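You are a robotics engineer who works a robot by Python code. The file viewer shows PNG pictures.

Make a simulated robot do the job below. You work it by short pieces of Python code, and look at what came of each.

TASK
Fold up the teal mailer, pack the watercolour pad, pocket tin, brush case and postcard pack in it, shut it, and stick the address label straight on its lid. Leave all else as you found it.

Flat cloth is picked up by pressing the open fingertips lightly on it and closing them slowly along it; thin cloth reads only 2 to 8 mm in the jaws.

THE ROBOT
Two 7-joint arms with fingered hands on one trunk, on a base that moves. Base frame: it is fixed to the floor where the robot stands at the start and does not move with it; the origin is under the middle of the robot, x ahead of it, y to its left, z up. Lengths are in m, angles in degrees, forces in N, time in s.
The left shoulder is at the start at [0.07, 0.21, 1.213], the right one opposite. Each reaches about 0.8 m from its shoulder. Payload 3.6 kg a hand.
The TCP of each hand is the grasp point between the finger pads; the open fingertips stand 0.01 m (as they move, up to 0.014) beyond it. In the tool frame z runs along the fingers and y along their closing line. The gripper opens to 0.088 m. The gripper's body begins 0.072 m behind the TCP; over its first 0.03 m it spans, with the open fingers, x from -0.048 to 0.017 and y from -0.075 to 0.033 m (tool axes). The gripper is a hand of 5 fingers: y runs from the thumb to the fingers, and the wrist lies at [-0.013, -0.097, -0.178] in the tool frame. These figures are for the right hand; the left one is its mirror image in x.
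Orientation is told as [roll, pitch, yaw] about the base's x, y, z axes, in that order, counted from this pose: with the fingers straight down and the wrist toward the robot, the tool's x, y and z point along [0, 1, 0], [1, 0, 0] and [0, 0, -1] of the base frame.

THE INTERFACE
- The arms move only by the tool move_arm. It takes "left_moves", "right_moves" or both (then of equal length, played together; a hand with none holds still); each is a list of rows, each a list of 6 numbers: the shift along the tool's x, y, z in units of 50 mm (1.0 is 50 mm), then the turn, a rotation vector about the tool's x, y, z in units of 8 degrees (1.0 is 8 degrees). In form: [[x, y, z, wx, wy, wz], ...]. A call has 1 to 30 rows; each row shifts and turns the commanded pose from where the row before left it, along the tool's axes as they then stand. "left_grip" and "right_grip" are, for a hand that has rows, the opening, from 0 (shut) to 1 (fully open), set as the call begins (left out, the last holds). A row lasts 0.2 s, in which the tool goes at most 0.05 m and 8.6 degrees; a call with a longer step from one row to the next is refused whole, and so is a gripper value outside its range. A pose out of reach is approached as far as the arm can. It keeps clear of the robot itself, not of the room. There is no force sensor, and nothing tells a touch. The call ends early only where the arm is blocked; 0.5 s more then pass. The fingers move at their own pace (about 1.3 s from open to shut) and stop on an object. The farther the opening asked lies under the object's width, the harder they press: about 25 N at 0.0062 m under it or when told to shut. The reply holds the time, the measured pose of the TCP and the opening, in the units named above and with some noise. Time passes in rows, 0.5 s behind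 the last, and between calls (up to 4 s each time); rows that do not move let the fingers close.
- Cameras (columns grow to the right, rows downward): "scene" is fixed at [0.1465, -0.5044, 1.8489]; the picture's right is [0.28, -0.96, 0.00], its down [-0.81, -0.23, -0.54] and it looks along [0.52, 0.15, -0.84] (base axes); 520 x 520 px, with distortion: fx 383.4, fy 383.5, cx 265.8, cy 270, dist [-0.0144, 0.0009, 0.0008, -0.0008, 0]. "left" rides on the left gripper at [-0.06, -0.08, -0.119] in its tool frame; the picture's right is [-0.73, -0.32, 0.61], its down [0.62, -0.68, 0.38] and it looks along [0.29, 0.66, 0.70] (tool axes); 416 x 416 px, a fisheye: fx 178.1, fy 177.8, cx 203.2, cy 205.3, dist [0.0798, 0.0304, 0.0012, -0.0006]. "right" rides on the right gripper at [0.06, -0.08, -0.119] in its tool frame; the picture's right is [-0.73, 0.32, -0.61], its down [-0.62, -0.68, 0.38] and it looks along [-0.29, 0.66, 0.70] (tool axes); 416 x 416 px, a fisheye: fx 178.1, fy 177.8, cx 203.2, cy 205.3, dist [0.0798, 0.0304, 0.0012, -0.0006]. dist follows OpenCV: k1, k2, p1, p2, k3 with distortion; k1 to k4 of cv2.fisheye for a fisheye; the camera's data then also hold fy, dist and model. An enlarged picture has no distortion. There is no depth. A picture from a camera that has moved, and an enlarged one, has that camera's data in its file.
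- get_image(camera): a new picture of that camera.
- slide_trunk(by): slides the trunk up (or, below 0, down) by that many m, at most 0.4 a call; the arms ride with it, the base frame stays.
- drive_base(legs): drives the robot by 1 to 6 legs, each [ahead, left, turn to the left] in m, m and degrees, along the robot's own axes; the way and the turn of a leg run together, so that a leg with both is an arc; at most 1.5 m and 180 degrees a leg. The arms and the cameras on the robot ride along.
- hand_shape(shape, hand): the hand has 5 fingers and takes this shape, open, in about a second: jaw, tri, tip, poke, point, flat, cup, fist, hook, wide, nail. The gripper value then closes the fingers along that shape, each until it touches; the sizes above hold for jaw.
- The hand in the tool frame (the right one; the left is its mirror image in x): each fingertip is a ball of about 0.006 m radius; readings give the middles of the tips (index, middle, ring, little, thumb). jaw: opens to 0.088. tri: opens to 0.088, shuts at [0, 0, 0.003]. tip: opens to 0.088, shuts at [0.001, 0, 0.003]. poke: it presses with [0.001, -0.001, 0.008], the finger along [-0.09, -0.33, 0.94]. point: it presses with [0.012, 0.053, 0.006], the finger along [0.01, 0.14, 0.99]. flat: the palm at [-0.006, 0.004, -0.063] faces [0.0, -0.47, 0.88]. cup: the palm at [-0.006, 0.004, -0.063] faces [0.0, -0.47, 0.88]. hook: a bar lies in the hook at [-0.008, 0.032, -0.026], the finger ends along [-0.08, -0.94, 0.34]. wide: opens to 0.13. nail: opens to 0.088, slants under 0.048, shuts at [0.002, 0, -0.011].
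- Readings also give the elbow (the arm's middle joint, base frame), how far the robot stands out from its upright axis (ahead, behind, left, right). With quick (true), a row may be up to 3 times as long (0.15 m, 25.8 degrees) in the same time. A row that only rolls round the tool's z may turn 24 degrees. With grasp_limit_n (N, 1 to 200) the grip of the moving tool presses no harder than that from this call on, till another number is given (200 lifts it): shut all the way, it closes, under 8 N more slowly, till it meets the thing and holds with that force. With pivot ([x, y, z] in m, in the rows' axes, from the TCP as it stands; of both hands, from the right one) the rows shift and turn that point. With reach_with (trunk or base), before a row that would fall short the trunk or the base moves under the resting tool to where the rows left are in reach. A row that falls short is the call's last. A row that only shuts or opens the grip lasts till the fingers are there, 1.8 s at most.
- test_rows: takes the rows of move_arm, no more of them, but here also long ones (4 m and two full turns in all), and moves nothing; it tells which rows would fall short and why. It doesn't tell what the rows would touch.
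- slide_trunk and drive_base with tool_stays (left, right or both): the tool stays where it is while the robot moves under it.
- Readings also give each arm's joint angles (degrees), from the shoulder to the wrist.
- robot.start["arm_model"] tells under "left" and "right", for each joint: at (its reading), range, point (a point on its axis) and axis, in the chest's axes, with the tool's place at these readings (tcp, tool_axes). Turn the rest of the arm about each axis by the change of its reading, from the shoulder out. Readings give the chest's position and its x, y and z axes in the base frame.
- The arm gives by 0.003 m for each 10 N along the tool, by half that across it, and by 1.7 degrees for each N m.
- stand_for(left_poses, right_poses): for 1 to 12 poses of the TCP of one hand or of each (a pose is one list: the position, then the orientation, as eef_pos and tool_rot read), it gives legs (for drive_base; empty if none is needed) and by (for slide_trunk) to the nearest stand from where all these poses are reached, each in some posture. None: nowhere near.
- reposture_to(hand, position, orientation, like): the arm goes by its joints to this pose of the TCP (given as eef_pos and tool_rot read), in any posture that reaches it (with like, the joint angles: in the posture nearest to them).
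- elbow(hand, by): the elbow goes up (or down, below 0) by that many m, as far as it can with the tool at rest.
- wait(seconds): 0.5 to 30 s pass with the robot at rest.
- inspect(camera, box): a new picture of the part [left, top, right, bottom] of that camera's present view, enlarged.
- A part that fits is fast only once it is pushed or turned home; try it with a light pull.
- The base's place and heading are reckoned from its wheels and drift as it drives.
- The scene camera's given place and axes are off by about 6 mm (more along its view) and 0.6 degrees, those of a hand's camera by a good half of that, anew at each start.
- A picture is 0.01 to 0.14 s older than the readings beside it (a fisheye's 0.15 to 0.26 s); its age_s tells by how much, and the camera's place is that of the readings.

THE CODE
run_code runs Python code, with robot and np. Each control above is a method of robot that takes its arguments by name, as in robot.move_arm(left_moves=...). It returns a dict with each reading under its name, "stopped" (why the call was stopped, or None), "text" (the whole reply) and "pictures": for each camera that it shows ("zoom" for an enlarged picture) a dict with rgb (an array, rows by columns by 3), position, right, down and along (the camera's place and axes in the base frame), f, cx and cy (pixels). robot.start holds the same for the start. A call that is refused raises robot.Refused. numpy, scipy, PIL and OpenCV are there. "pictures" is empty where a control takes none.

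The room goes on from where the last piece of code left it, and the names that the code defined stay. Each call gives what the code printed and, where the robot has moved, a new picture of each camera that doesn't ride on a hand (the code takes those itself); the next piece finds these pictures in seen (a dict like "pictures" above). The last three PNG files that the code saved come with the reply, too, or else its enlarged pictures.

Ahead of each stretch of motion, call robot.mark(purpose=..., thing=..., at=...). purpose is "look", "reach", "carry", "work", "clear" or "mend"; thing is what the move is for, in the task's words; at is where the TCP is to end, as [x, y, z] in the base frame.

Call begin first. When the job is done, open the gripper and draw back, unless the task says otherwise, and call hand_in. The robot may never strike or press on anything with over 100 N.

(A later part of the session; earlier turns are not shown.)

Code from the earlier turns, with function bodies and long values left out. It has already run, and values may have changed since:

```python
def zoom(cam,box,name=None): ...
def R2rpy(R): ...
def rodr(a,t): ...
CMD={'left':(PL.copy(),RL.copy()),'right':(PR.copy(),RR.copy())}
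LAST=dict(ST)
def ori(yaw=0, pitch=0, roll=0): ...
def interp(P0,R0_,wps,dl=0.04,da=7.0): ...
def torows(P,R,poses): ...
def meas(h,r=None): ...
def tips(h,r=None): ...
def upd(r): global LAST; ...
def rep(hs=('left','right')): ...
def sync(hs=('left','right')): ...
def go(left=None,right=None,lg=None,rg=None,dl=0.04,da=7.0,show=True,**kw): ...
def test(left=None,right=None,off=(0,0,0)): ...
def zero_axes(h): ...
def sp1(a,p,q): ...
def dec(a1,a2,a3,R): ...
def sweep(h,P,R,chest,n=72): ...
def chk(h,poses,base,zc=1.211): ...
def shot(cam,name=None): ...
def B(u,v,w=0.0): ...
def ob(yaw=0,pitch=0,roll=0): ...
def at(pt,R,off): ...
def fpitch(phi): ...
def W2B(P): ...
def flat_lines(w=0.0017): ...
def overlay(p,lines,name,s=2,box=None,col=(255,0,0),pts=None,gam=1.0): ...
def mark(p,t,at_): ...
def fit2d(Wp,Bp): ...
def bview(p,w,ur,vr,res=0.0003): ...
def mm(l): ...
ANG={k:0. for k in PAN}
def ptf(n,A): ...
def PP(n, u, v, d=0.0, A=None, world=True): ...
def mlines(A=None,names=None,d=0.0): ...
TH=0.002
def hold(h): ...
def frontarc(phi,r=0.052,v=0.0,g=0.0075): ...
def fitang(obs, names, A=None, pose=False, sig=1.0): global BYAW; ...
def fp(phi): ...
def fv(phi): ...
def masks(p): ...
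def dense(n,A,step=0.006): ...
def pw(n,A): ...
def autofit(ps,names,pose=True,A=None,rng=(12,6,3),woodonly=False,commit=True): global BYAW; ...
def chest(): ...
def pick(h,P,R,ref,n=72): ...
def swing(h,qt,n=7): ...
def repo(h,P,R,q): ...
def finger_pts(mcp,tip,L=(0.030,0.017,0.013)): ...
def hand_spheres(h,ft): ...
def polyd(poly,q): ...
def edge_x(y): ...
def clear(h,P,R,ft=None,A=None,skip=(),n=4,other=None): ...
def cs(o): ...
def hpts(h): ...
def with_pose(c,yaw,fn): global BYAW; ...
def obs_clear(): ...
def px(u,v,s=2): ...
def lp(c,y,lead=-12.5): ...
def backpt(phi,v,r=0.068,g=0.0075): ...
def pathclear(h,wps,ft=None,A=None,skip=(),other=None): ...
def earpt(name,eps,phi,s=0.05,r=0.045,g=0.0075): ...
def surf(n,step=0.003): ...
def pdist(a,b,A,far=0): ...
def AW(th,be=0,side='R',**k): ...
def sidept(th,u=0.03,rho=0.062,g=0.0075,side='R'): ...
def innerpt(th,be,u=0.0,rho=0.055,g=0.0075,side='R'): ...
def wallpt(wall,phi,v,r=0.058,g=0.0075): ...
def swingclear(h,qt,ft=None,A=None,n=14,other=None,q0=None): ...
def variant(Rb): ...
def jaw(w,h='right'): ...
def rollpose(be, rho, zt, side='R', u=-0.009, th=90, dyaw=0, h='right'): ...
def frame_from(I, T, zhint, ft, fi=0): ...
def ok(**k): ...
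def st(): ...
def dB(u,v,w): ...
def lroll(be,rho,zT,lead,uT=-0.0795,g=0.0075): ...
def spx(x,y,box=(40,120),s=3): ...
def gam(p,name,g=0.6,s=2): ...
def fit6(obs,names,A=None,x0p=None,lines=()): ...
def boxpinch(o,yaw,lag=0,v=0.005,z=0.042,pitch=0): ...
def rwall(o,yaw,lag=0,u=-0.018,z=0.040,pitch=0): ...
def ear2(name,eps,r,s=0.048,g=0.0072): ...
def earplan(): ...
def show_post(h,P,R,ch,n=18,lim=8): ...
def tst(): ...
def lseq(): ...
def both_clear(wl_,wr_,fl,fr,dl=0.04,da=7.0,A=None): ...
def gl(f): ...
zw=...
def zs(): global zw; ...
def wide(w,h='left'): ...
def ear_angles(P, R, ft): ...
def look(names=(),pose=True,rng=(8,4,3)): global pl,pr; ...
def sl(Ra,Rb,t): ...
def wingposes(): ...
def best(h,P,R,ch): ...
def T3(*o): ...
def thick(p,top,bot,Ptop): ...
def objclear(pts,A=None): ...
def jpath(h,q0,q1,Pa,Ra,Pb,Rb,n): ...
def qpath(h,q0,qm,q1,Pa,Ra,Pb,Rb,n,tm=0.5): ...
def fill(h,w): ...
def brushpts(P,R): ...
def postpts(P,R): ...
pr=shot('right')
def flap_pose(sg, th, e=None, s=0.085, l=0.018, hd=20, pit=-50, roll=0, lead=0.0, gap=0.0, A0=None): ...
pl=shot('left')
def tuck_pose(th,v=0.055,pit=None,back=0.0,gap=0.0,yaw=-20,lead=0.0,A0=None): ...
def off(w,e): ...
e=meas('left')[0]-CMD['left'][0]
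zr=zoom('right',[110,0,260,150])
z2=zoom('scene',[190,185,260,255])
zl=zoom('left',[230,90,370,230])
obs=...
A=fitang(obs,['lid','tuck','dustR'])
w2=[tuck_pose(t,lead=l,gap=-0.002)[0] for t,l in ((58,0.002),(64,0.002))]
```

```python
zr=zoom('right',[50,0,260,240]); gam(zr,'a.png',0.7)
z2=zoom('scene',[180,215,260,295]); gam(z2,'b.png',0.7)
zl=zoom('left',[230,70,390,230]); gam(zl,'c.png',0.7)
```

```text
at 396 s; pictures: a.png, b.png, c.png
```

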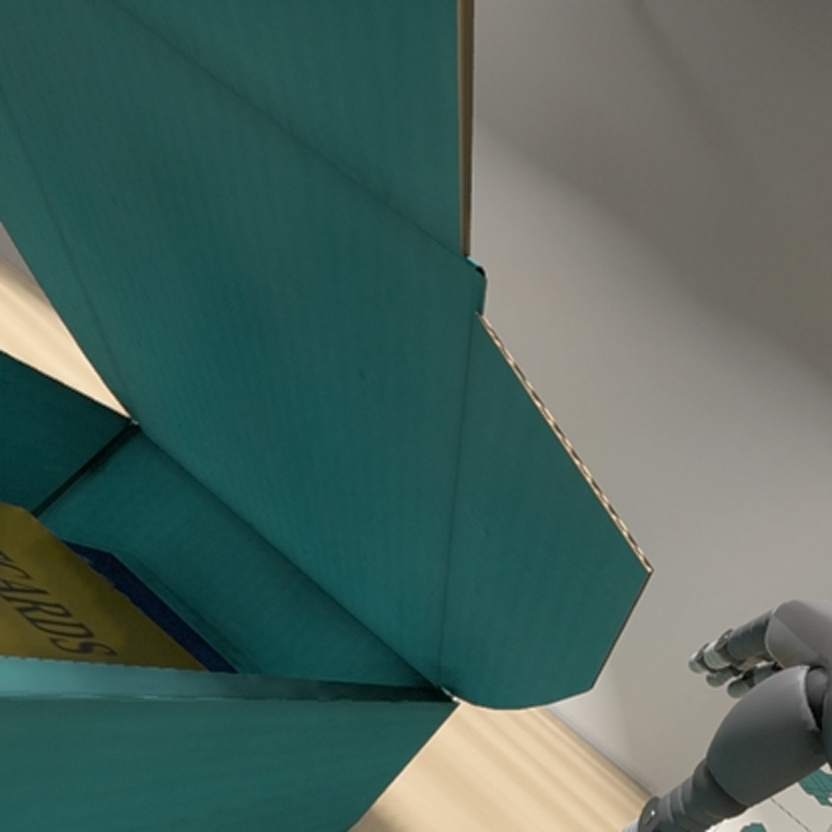

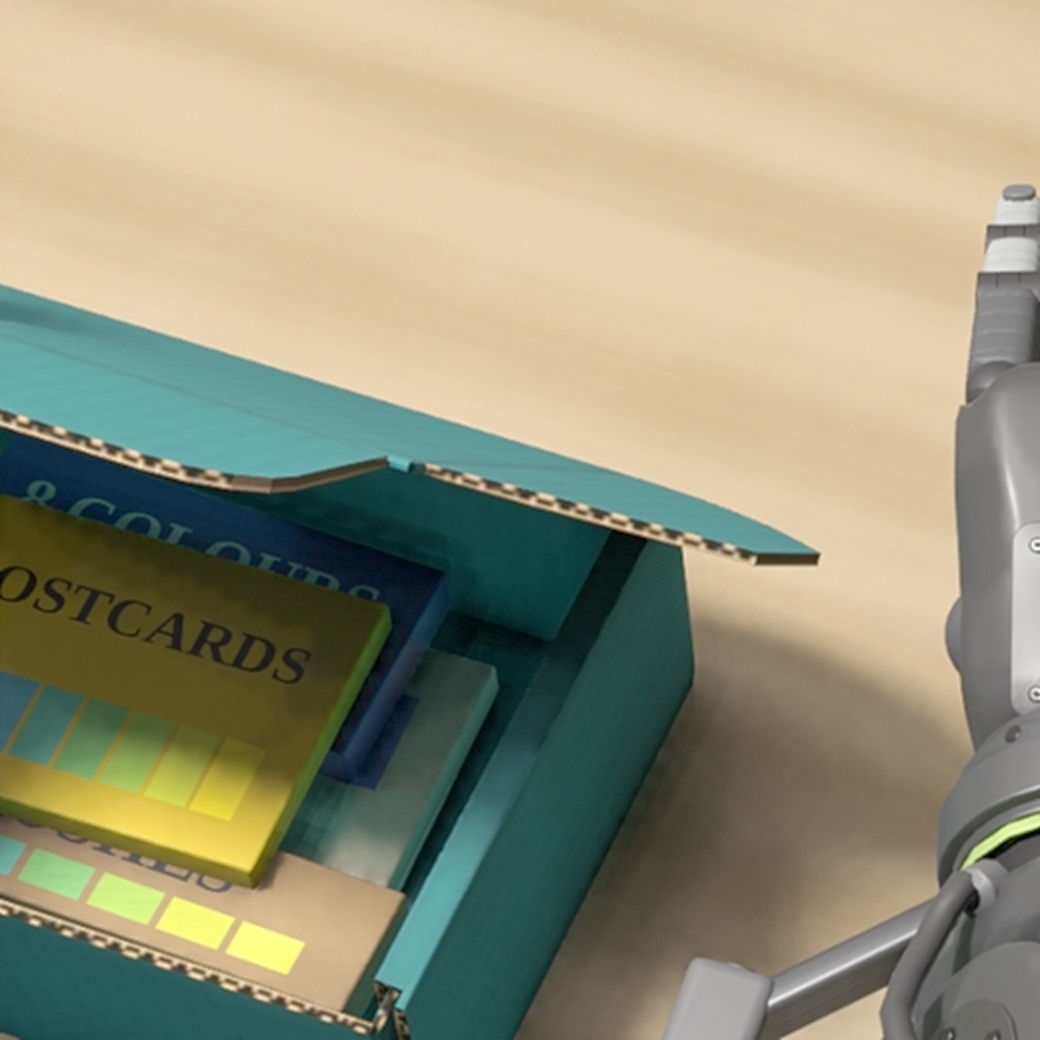

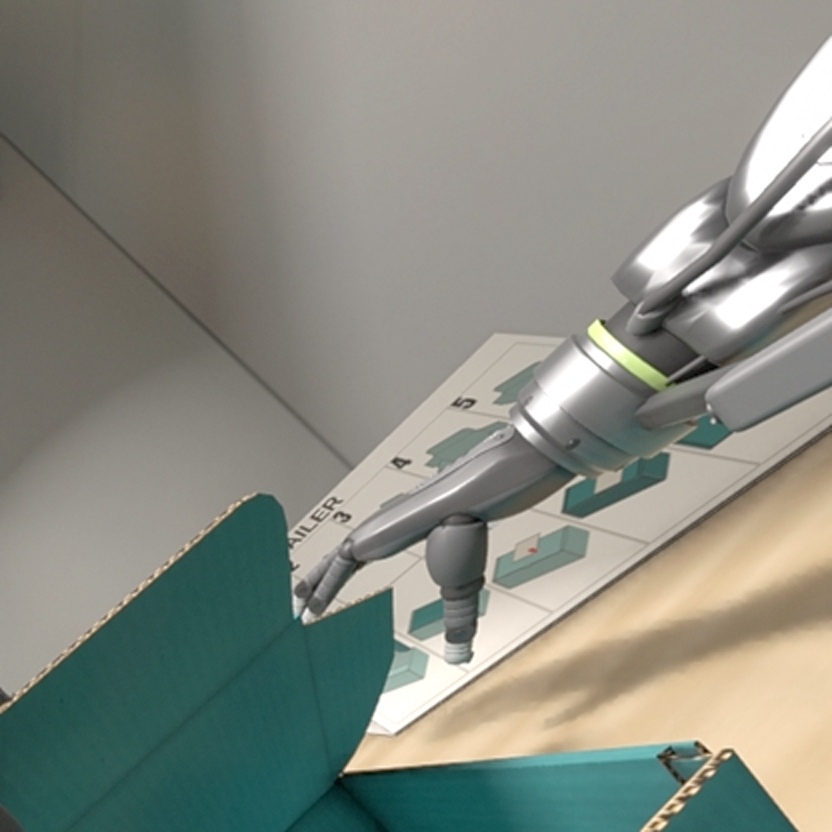

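```python
obs=[(zr,px(481,270),'lid',(285,-101.7)),(zr,px(650,571),'dustR',(255.5,-167.5)),(zr,px(592,689),'dustR',(207,-167.5)),(zr,px(440,688),'lid',(146.5,-101.7)),
(z2,px(410,464),'lid',(285,-101.7)),(z2,px(315,475),'tuck',(334,-97.5)),(z2,px(755,560),'dustR',(255.5,-167.5)),(z2,px(819,559),'dustR',(207,-167.5)),
(zl,px(301,617),'lid',(285,-101.7)),(zl,px(392,588),'dustR',(255.5,-167.5)),(zl,px(392,660),'dustR',(207,-167.5)),(zl,px(283,512),'tuck',(334,-97.5)),(zl,px(236,500),'tuck',(353.5,-77))]
A=dict(ANG); A['lid']=30; A['tuck']=8
A=fitang(obs,['back','lid','tuck','dustR'],A=A)
print(W2B(PP('tuck',0.3535,0.05,0,A)),W2B(PP('lid',0.285,0.05,0,A)))
ANG.update(A); ch=chest()
def pin_pose(e,th,pit,rot=25,v=0.05,dep=0.017,back=86.5):
    A=dict(ANG); A['back']=back; A['lid']=180-e-back if False else (180-back)-e; A['tuck']=th
    R=ob(0,pit,0)@rodr(np.array([0,1.,0]),np.radians(rot))
    return at(PP('tuck',0.3535-dep,v,0,A),R,[0.002,0,0.003]),A
for rot in (-30,-15,15,30):
  for e_,th,pit in ((70,5,-25),(90,20,-45),(97,60,-60),(100,104,-72)):
    (P,R),A=pin_pose(e_,th,pit,rot); s=[x for x in sweep('left',P,R,ch,36) if x[1][5]<0 and x[0]>8]
    print(rot,e_,th,np.round(W2B(P),3),np.round(R2rpy(R)),cs(clear('left',P,R,jaw(0.002,'left'),A,n=3)),[(int(x[1][0]),int(x[0])) for x in s])
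```

```text
{'back': np.float64(86.6), 'lid': np.float64(41.4), 'tuck': np.float64(6.0), 'dustR': np.float64(1.3)} [ 0.7004 -0.0949  0.8615] -3.83 res [-7.1  4.2 -7.4  0.5 -6.7  0.7 -1.6 -2.6  1.4 -2.5 -9.4  0.7  0.9 -1.2
  1.2 -1.8 -5.2 -3.9 -3.6 -3.6 -2.7 -4.4 -4.   0.6 -2.3 -3.5]
[-0.057   0.05    0.2342] [-0.0093  0.05    0.185 ]
-30 70 5 [0.005 0.05  0.256] [-30. -25.  -4.] tuck/idx6:-1 lid/ring6:37 dustL/lit6:48 [(26, 8), (30, 11), (34, 14), (40, 17), (47, 20), (56, 23), (65, 25), (76, 25), (88, 25), (98, 25), (108, 24), (116, 15)]
-30 90 20 [0.056 0.05  0.265] [-30. -45.  -4.] tuck/idx6:-3 lid/ring6:41 dustL/lit6:53 [(19, 12), (21, 20), (24, 27), (27, 34), (31, 34), (37, 34), (44, 34), (52, 34), (61, 34), (71, 34), (81, 34), (91, 32), (99, 25), (107, 15)]
-30 97 60 [0.049 0.05  0.246] [-30. -60.  -4.] tuck/idx6:-1 lid/ring6:38 dustL/lit6:48 [(11, 13), (13, 20), (16, 28), (19, 35), (24, 37), (29, 37), (36, 37), (44, 37), (53, 37), (62, 35), (72, 29), (82, 23), (90, 17), (97, 12)]
-30 100 104 [0.045 0.05  0.21 ] [-30. -72.  -4.] tuck/ring6:-4 lid/ring6:34 dustL/lit6:38 [(8, 13), (9, 20), (12, 21), (19, 26), (24, 34), (30, 35), (38, 35), (46, 33), (54, 30), (63, 23), (72, 15), (79, 9)]
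-15 70 5 [0.006 0.049 0.256] [-15. -25.  -4.] tuck/idx6:-1 lid/ring6:42 dustL/ring6:57 [(77, 10), (88, 13), (98, 16), (107, 20), (115, 21), (122, 13)]
-15 90 20 [0.056 0.049 0.265] [-15. -45.  -4.] tuck/idx6:-2 lid/th4:42 dustL/ring6:59 [(21, 15), (24, 22), (28, 26), (33, 25), (39, 23), (45, 22), (53, 21), (62, 19), (71, 18), (81, 17), (90, 16), (99, 15), (106, 15), (113, 12)]
-15 97 60 [0.049 0.049 0.246] [-15. -60.  -4.] tuck/idx6:-1 lid/ring6:43 dustL/ring6:55 [(9, 9), (12, 16), (15, 24), (19, 30), (24, 34), (29, 34), (36, 34), (44, 28), (53, 23), (62, 18), (71, 13), (80, 9)]
-15 100 104 [0.046 0.049 0.21 ] [-15. -72.  -4.] tuck/ring6:-2 lid/ring6:39 dustL/lit6:47 [(4, 9), (7, 17), (10, 23), (13, 30), (18, 36), (23, 41), (30, 39), (37, 32), (45, 24), (53, 17), (62, 11)]
15 70 5 [0.006 0.047 0.255] [ 15. -25.  -4.] tuck/idx6:-1 lid/idx6:43 dustL/ring6:67 [(127, 10)]
15 90 20 [0.057 0.047 0.264] [ 15. -45.  -4.] tuck/ring6:-5 lid/th4:41 dustL/ring6:68 [(25, 10), (30, 10)]
15 97 60 [0.05  0.047 0.246] [ 15. -60.  -4.] tuck/ring6:-2 lid/th4:43 dustL/ring6:65 [(16, 12), (21, 18), (26, 19), (32, 12)]
15 100 104 [0.046 0.047 0.209] [ 15. -72.  -4.] tuck/idx6:-2 lid/idx6:40 dustL/ring6:58 [(11, 12), (15, 18), (20, 23), (25, 18), (31, 11)]
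30 70 5 [0.006 0.047 0.254] [ 30. -25.  -4.] tuck/idx6:-1 lid/idx6:41 dustL/mid6:70 []
30 90 20 [0.057 0.047 0.264] [ 30. -45.  -4.] tuck/ring6:-7 lid/th4:40 dustL/th4:68 []
30 97 60 [0.05  0.047 0.245] [ 30. -60.  -4.] tuck/ring6:-2 lid/idx6:42 dustL/th4:68 [(23, 10), (28, 10)]
30 100 104 [0.047 0.047 0.209] [ 30. -72.  -4.] tuck/idx6:-2 lid/idx6:38 front/wrist:53 [(18, 10), (23, 13)]
at 396 s; pictures: none, as the robot has not moved
```

```python
e=np.array([0.001,0.003,0.001])
(P,R),A=pin_pose(69,2,-28,-22)
wl_=[(P+dB(-0.012,0,-0.02),sl(CMD['left'][1],R,0.55),0.012),(P,R,0.01)]
if ok(left=off(wl_,e)):
    mark('mend','mailer tuck flap',P)
    go(left=off(wl_,e),lg=0.07/0.13); st()
    ANG.update(A); look(None)
```

```text
left pos [ 0.7083 -0.0469  1.1168] rpy [-22.0, -28.0, -3.8] err mm [0.9 2.1 0.6] deg [0. 0. 0.] w 0.0744 q [84.0, 39.1, -94.1, 121.1, 14.3, -60.7, 103.4]
t 398.2 stopped None chest [0.1631, -0.0535, 1.2691] base [0.1589, -0.0532, -0.1]
left [[46.2, 42.3, 275.8], [43.2, 55.7, 269.5], [45.3, 70.0, 266.7], [44.7, 87.6, 277.5], [-30.9, 47.3, 233.6]]
right [[111.4, -187.4, 164.4], [117.3, -200.3, 164.9], [119.2, -215.0, 167.7], [110.9, -231.3, 175.1], [51.3, -214.0, 90.4]]
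at 398 s; pictures: scene, o.png, o2.png, o3.png
```

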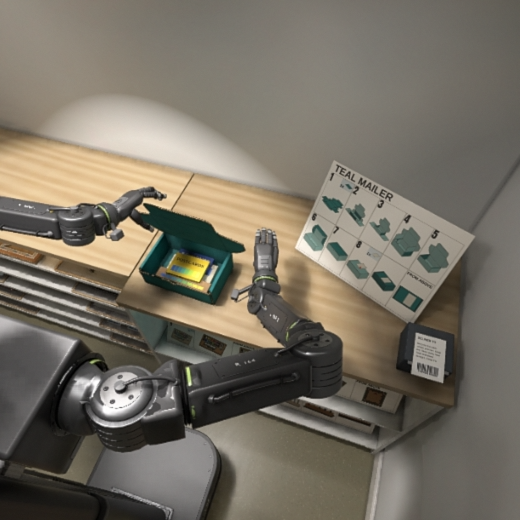

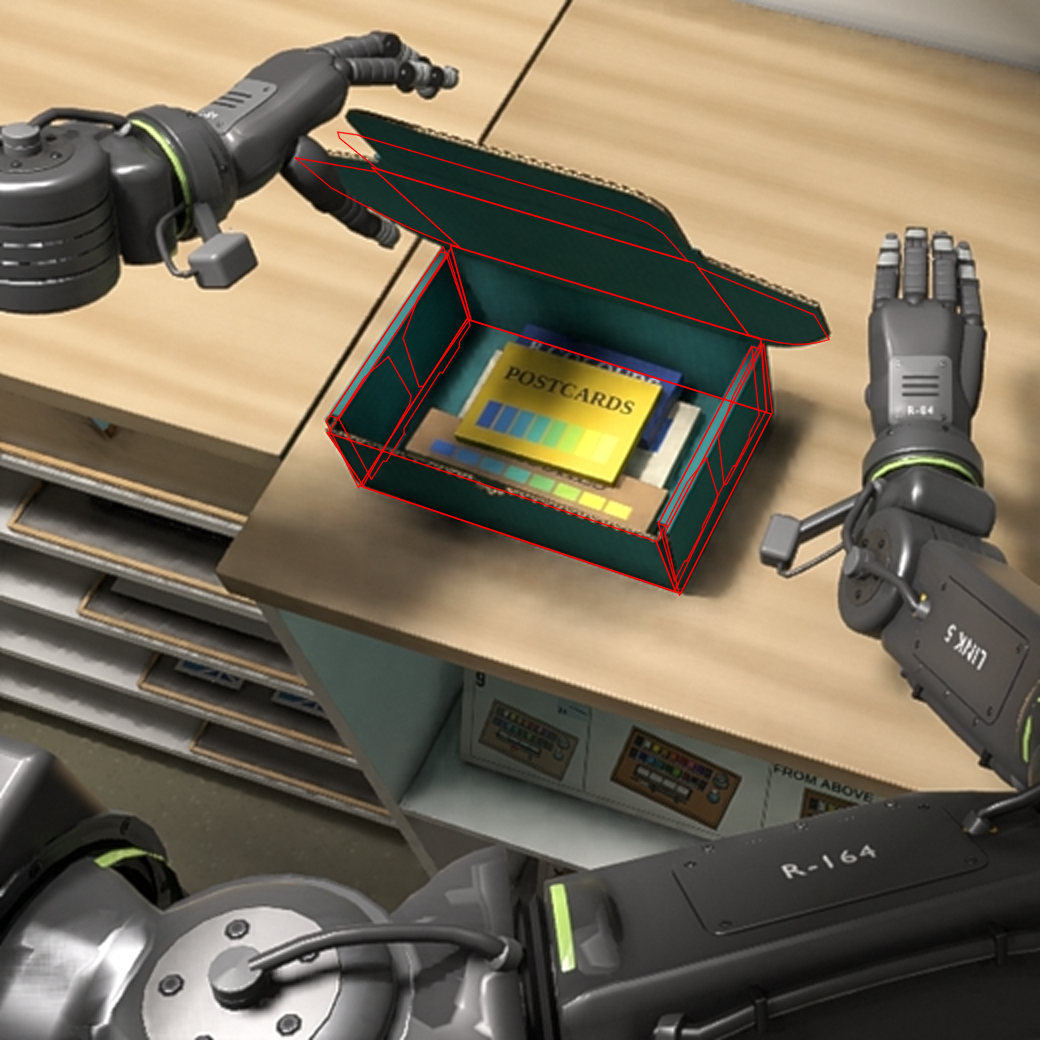

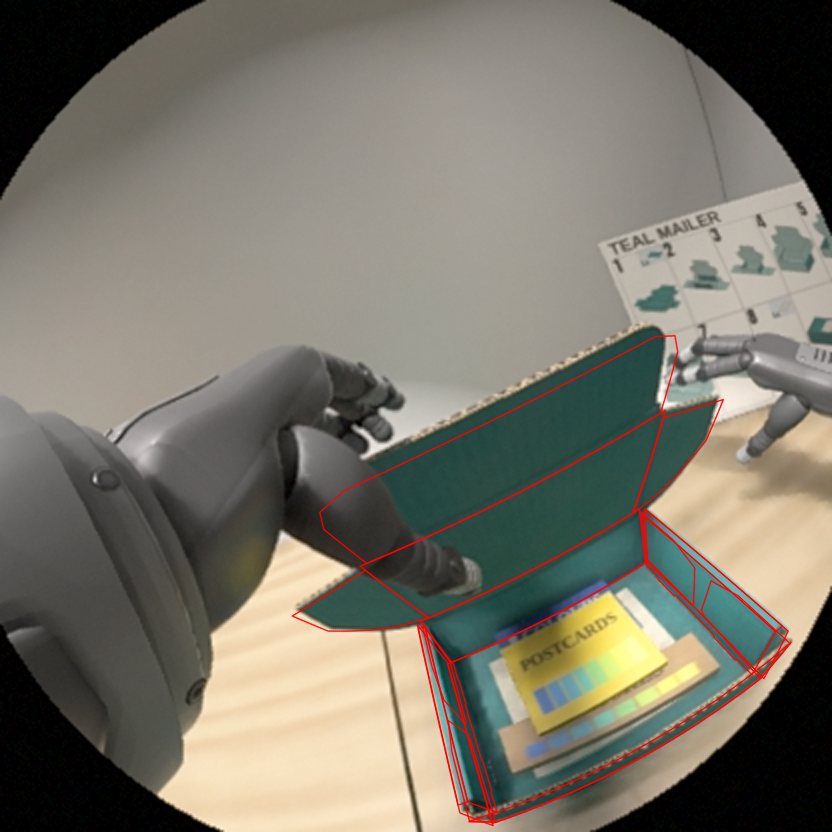

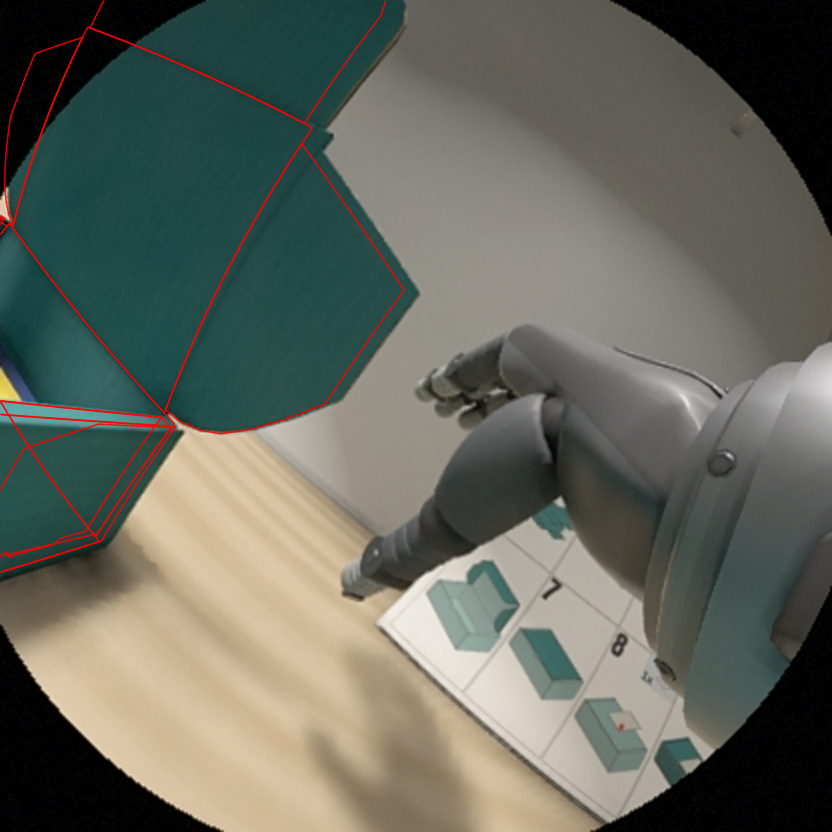

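```python
obs=[(pr,px(333,135),'lid',(285,-101.7)),(pr,px(419,294),'dustR',(255.5,-167.5)),(zw,px(690,250),'lid',(285,-101.7)),(zw,px(822,305),'dustR',(255.5,-167.5)),(pl,px(663,340),'tuck',(334,-97.5)),(pl,px(636,326),'tuck',(353.5,-77)),(zw,px(365,114),'tuck',(353.5,77))]
A=fitang(obs,['lid','tuck']); e0=180-A['back']-A['lid']; print(e0)
e=meas('left')[0]-CMD['left'][0]
(P,R),_=pin_pose(e0,A['tuck'],-25,-22,dep=0.019)
go(left=off([(P,R)],e)+off([(P,R)],e),lg=0.0,grasp_limit_n=9,show=False)
go(left=hold('left')*2); st(); print(LAST['left_fingertips'])
zl=zoom('left',[130,150,290,310]); gam(zl,'a.png',0.7); z2=zoom('scene',[120,175,200,255]); gam(z2,'b.png',0.7)
```

```text
{'lid': np.float64(20.8), 'tuck': np.float64(3.4)} [ 0.7004 -0.0949  0.8615] -3.83 res [-5.2  2.1 -5.2 -0.8  5.1 -0.9 -2.1 -1.2 -0.8  0.6  0.2 -0.5 -0.   0.4]
72.74192976530473
left pos [ 0.7195 -0.0453  1.1205] rpy [-22.0, -25.0, -3.7] err mm [0.7 3.6 2. ] deg [0.  0.  0.1] w 0.0096 q [86.4, 38.5, -94.6, 117.9, 20.3, -58.1, 101.7]
t 400.5 stopped None chest [0.1623, -0.0545, 1.2719] base [0.1589, -0.0532, -0.1]
left [[25.7, 44.2, 262.6], [25.0, 57.3, 255.6], [25.5, 72.0, 254.0], [34.5, 87.0, 262.6], [4.0, 49.9, 250.2]]
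right [[111.5, -187.5, 164.3], [117.4, -200.4, 164.8], [119.3, -215.1, 167.6], [111.1, -231.4, 175.0], [51.4, -214.1, 90.3]]
[[-0.0057, 0.0106, 0.0033], [0.0087, 0.007, 0.0041], [0.023, 0.0068, 0.0001], [0.0354, 0.0186, -0.0092], [0.0004, -0.0143, 0.0031]]
at 401 s; pictures: scene, a.png, b.png
```

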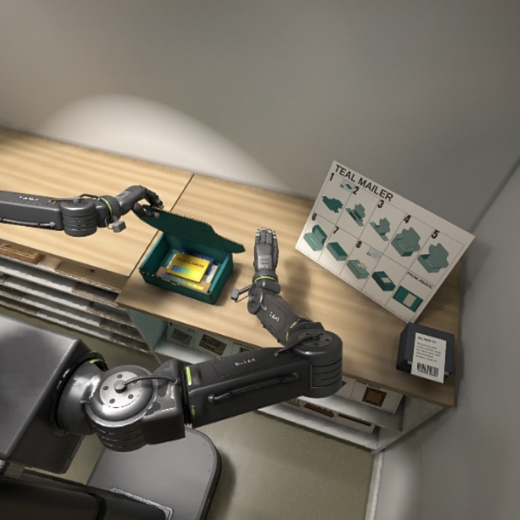

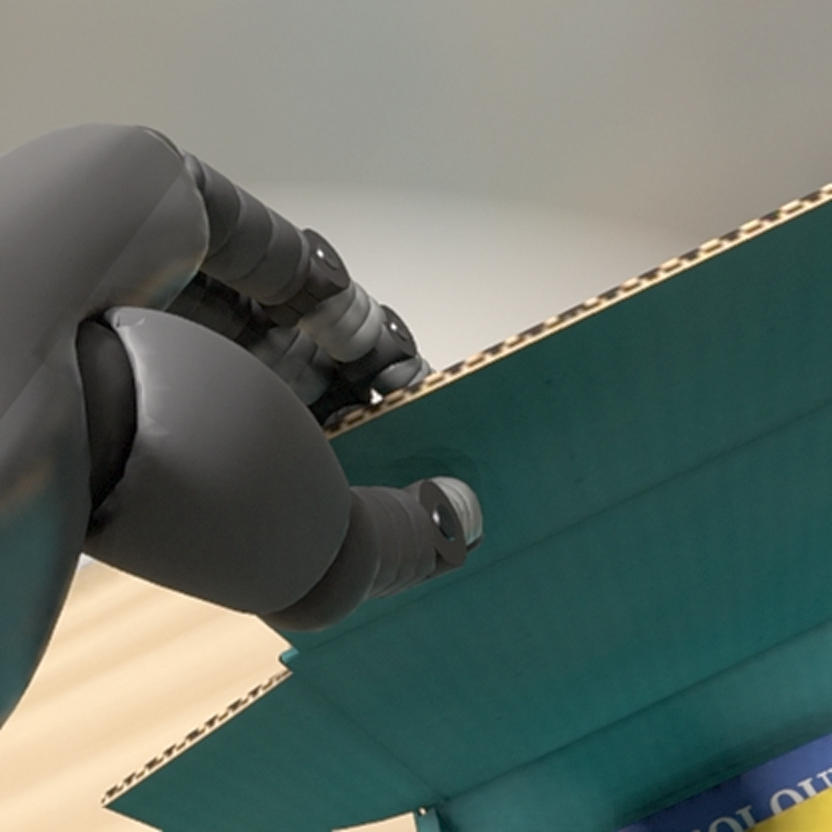

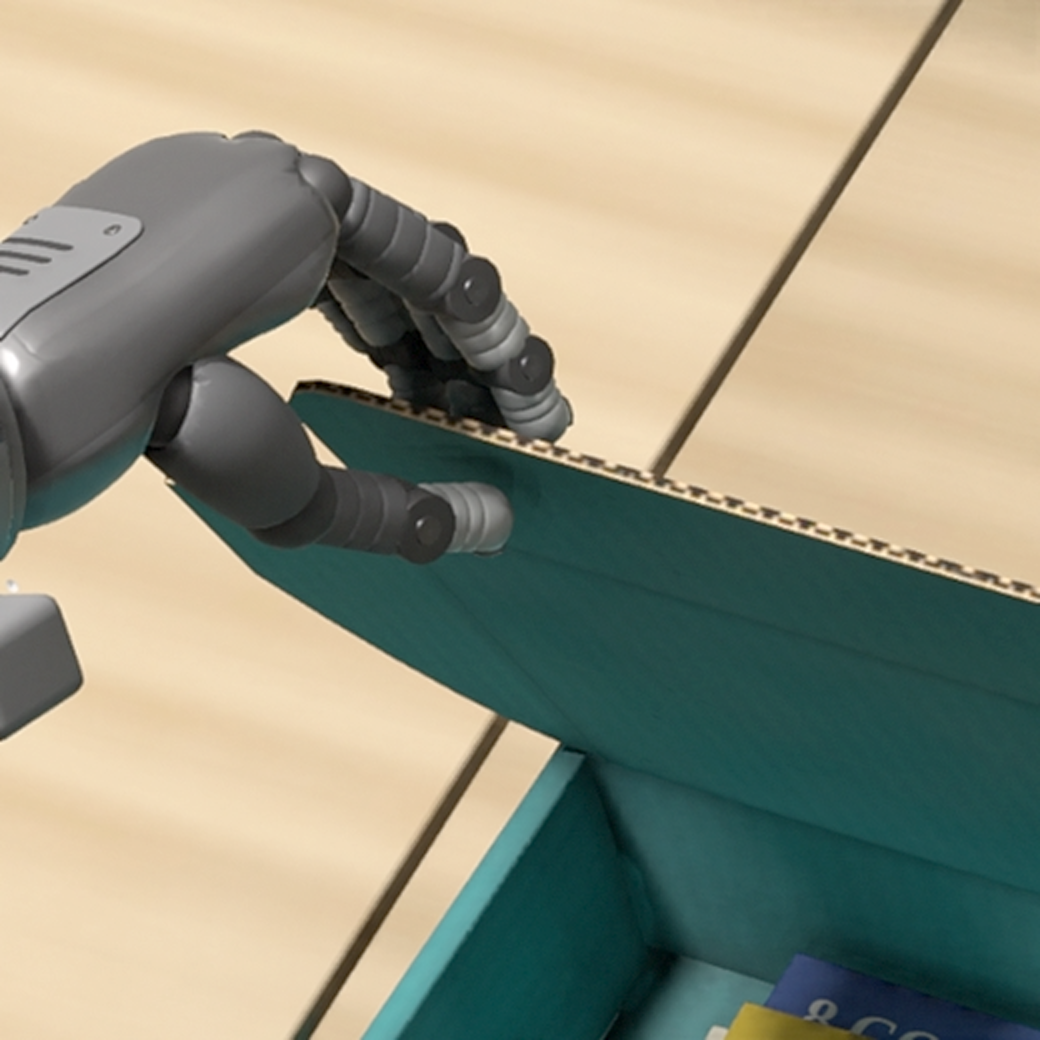

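```python
go(left=hold('left'),lg=0.0,grasp_limit_n=12); print(LAST['left_fingertips'])
zl=zoom('left',[130,150,290,310]); gam(zl,'a.png',0.7); z2=zoom('scene',[120,175,200,255]); gam(z2,'b.png',0.7)
```

```text
left pos [ 0.7196 -0.0452  1.1204] rpy [-21.8, -25.0, -4.0] err mm [0.8 3.7 1.9] deg [ 0.2 -0.  -0.1] w 0.0 q [86.4, 38.5, -94.7, 117.9, 20.3, -58.0, 101.6]
t 401.6 stopped None chest [0.1624, -0.0544, 1.2719] base [0.1589, -0.0532, -0.1]
[[-0.0046, 0.0033, 0.0035], [0.0098, 0.0013, 0.0044], [0.0222, 0.0017, 0.0009], [0.0371, 0.0021, -0.0109], [-0.0005, -0.0097, 0.0023]]
at 402 s; pictures: scene, a.png, b.png
```

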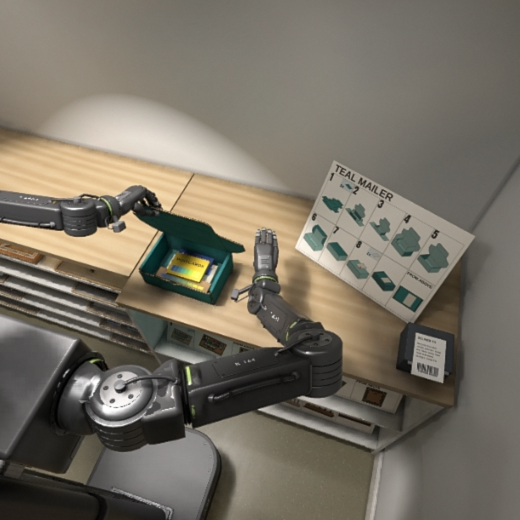

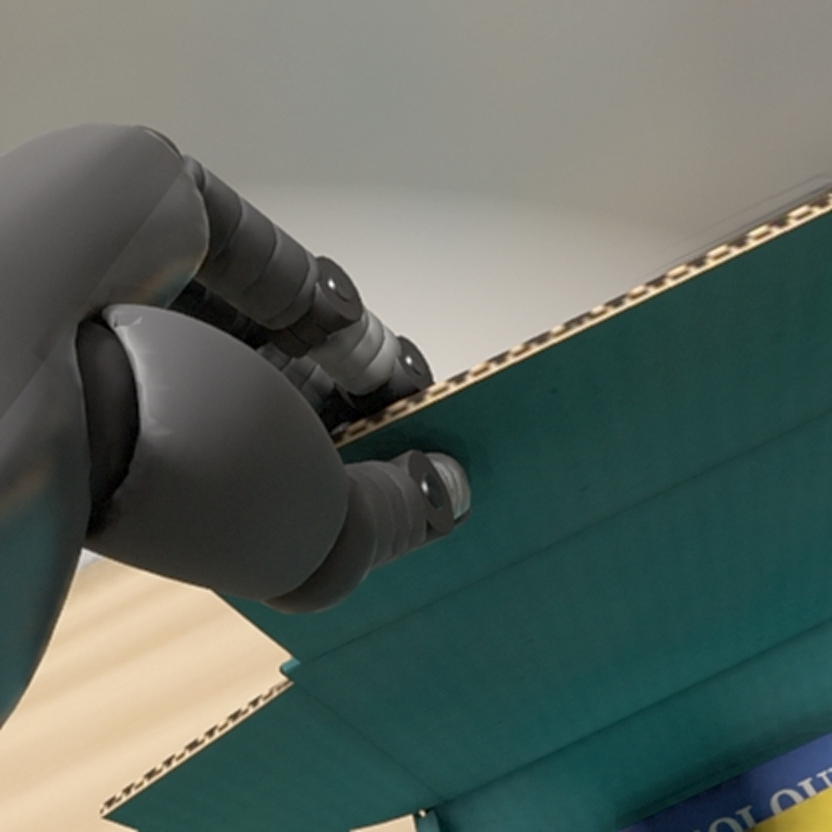

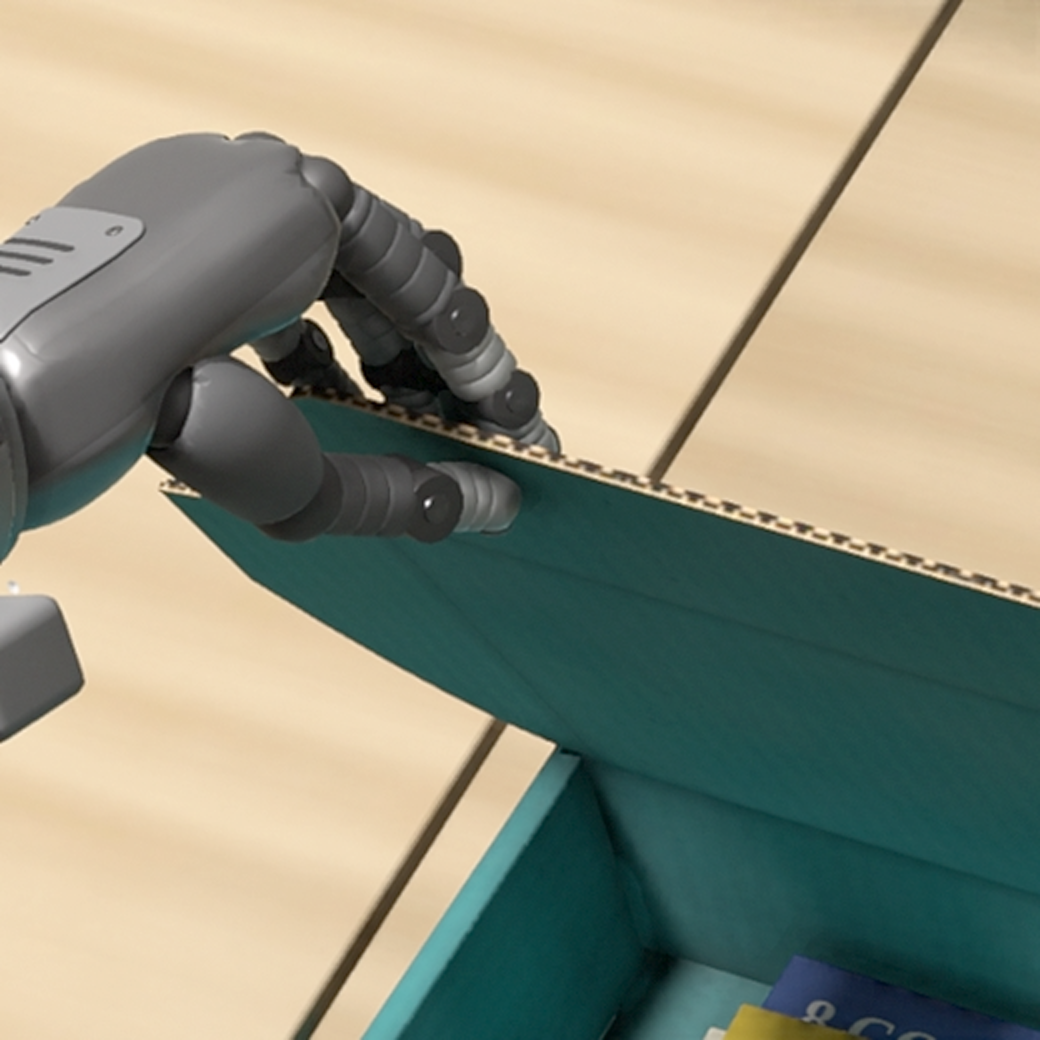

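```python
e=meas('left')[0]-CMD['left'][0]
seq=[(78,5,-32),(84,10,-40),(89,18,-47),(93,32,-53),(96,50,-58)]
wl_=[pin_pose(a,b,c,-22,dep=0.019)[0] for a,b,c in seq]
if ok(left=off(wl_,e)):
    mark('work','mailer tuck flap',pin_pose(108,104,-74,-22,dep=0.019)[0][0])
    go(left=off(wl_,e),dl=0.015,da=4.5); st(); print(LAST['left_fingertips'])
    ANG.update(pin_pose(*seq[-1])[1]); look(None)
```

```text
left pos [ 0.7573 -0.05    1.1114] rpy [-22.2, -57.5, -4.0] err mm [1.4 3.  0.7] deg [-0.1  0.5 -0.3] w 0.0 q [70.0, 36.2, -94.2, 110.0, -34.9, -56.7, 117.2]
t 404.2 stopped None chest [0.1613, -0.0536, 1.2663] base [0.1589, -0.0532, -0.1]
left [[58.1, 44.1, 252.8], [59.1, 55.7, 246.2], [60.5, 68.8, 244.8], [57.7, 86.3, 247.8], [51.0, 46.4, 239.7]]
right [[111.2, -187.4, 164.5], [117.1, -200.3, 165.0], [119.0, -215.0, 167.8], [110.7, -231.3, 175.2], [51.1, -214.0, 90.5]]
[[-0.0033, 0.0048, 0.0036], [0.0091, -0.0002, 0.0033], [0.0219, -0.0007, 0.0001], [0.0366, 0.0003, -0.0102], [-0.0008, -0.0101, 0.0038]]
at 404 s; pictures: scene, o.png, o2.png, o3.png
```

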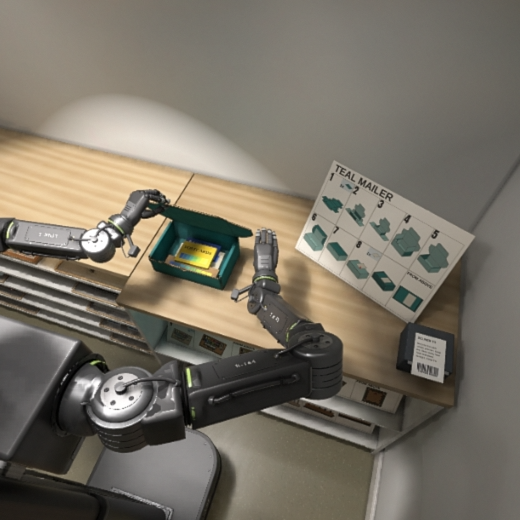

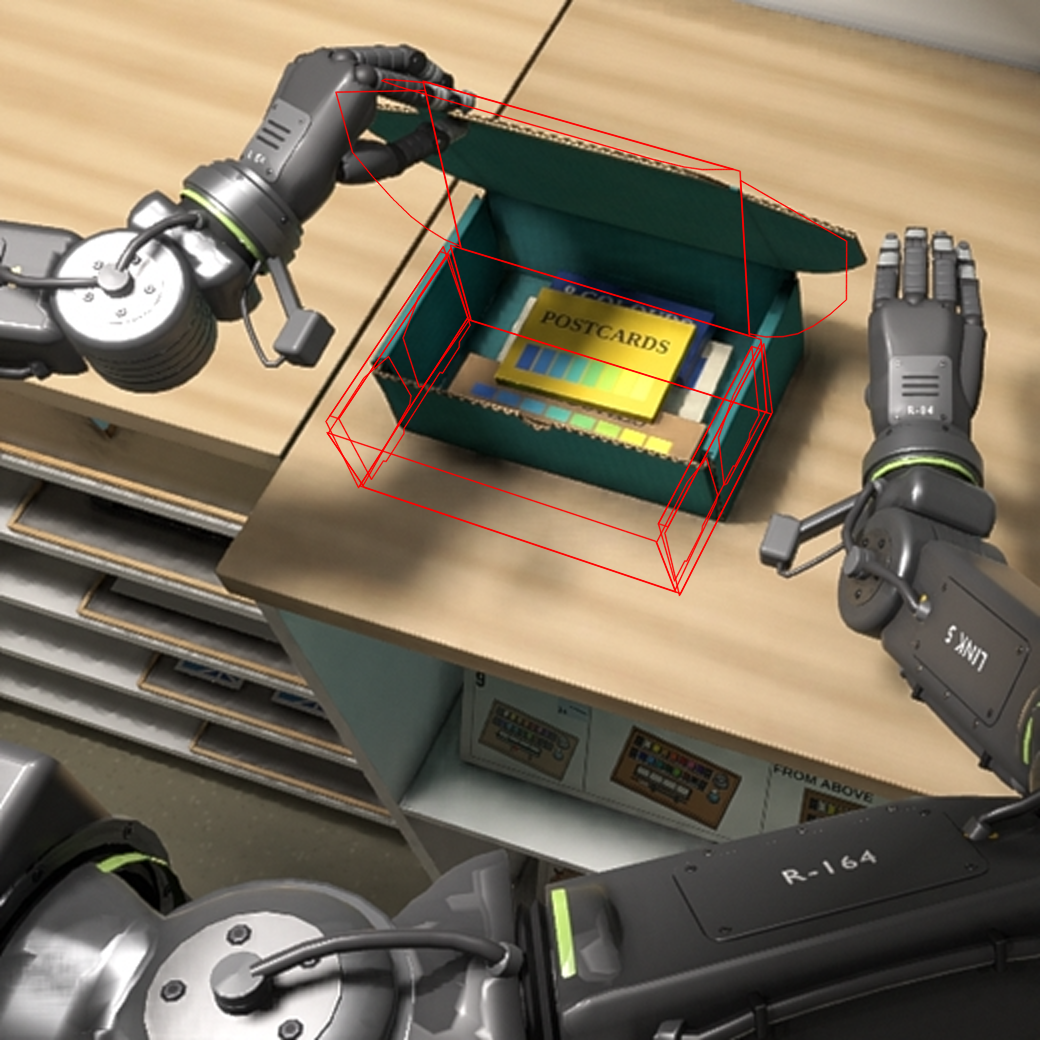

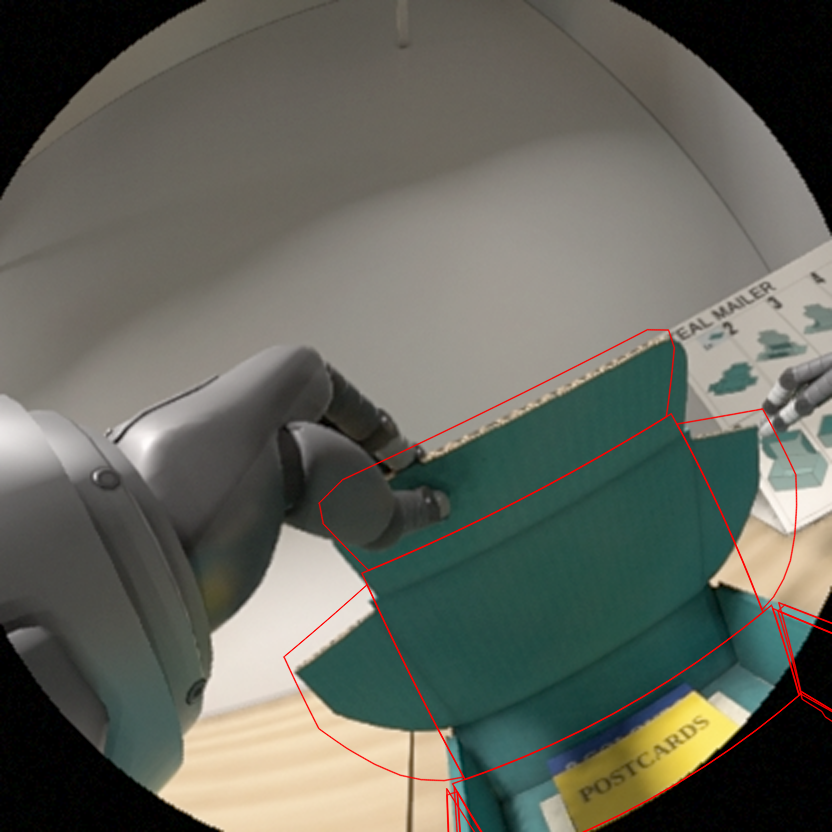

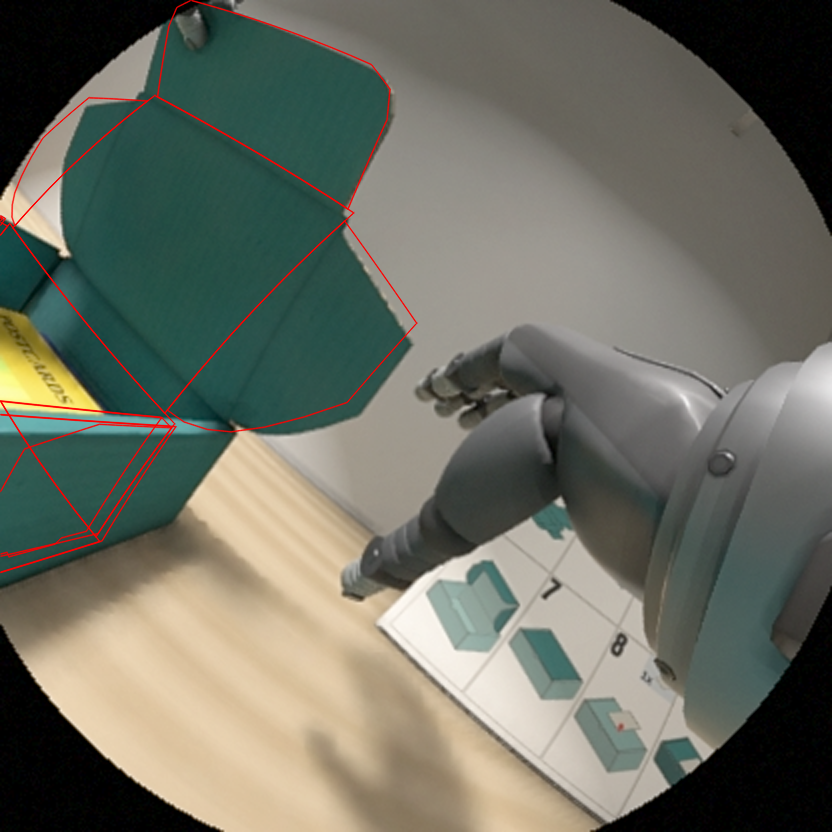

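```python
obs=[(zw,px(724,521),'base',(-71.5,-112.8)),(zw,px(402,428),'base',(-71.5,112.8)),(zw,px(804,343),'base',(71.5,-112.8)),(zw,px(373,368),'front',(-145,109.5)),(zw,px(703,467),'front',(-145,-109.5)),
(zw,px(855,237),'dustR',(255.5,-167.5)),(zw,px(865,263),'dustR',(207,-167.5)),(pr,px(412,343),'dustR',(255.5,-167.5)),(pr,px(359,415),'dustR',(207,-167.5)),(pr,px(346,220),'lid',(285,-101.7)),(pr,px(389,118),'tuck',(334,-97.5)),(pr,px(372,68),'tuck',(353.5,-77)),
(pr,px(172,522),'base',(71.5,-112.8)),(pl,px(296,672),'dustL',(255.5,167.5)),(pl,px(757,427),'dustR',(255.5,-167.5)),(pl,px(371,601),'lid',(285,101.7)),(pl,px(684,350),'tuck',(334,-97.5))]
A=dict(ANG); A['lid']=20;A['tuck']=25
A=fitang(obs,['lid','tuck','back'],A=A,pose=True); ANG.update(A); print(180-A['back']-A['lid'])
overlay(zw,mlines(ANG),'o.png',2); overlay(pl,mlines(ANG),'o2.png',2,gam=0.7); overlay(pr,mlines(ANG),'o3.png',2,gam=0.7); st()
Pm,Rm=meas('left'); Rn,t=ptf('tuck',ANG); print(((W2B(tips('left'))-[0,0,TH/2]-t)@Rn*1000).round(1))
```

```text
{'lid': np.float64(26.6), 'tuck': np.float64(13.0), 'back': np.float64(85.5)} [ 0.754  -0.1016  0.8615] -1.95 res [ 0.9 -0.3  1.9 -0.6  0.6  2.4  2.   1.7  1.1 -0.7  0.   1.5  1.3  1.4
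 -1.9  0.1 -2.7  0.9 -2.2 -1.  -2.   2.9  0.4  0.3 -1.7 -1.  -2.7 -1.7
  0.9 -3.5 -1.5 -2.6  0.3  0.9]
67.95105432583341
left [[5.7, 47.1, 252.8], [7.2, 58.6, 246.2], [9.0, 71.6, 244.8], [6.8, 89.2, 247.8], [-1.2, 49.6, 239.7]]
right [[51.3, -186.1, 164.5], [56.7, -199.2, 165.0], [58.1, -213.9, 167.8], [49.3, -229.9, 175.2], [-9.7, -210.7, 90.5]]
[[336.2  47.1 -11.8]
 [329.9  58.6  -9.2]
 [327.8  71.6  -9.9]
 [331.5  89.2  -9.8]
 [329.4  49.6   1.4]]
at 404 s; pictures: o.png, o2.png, o3.png
```

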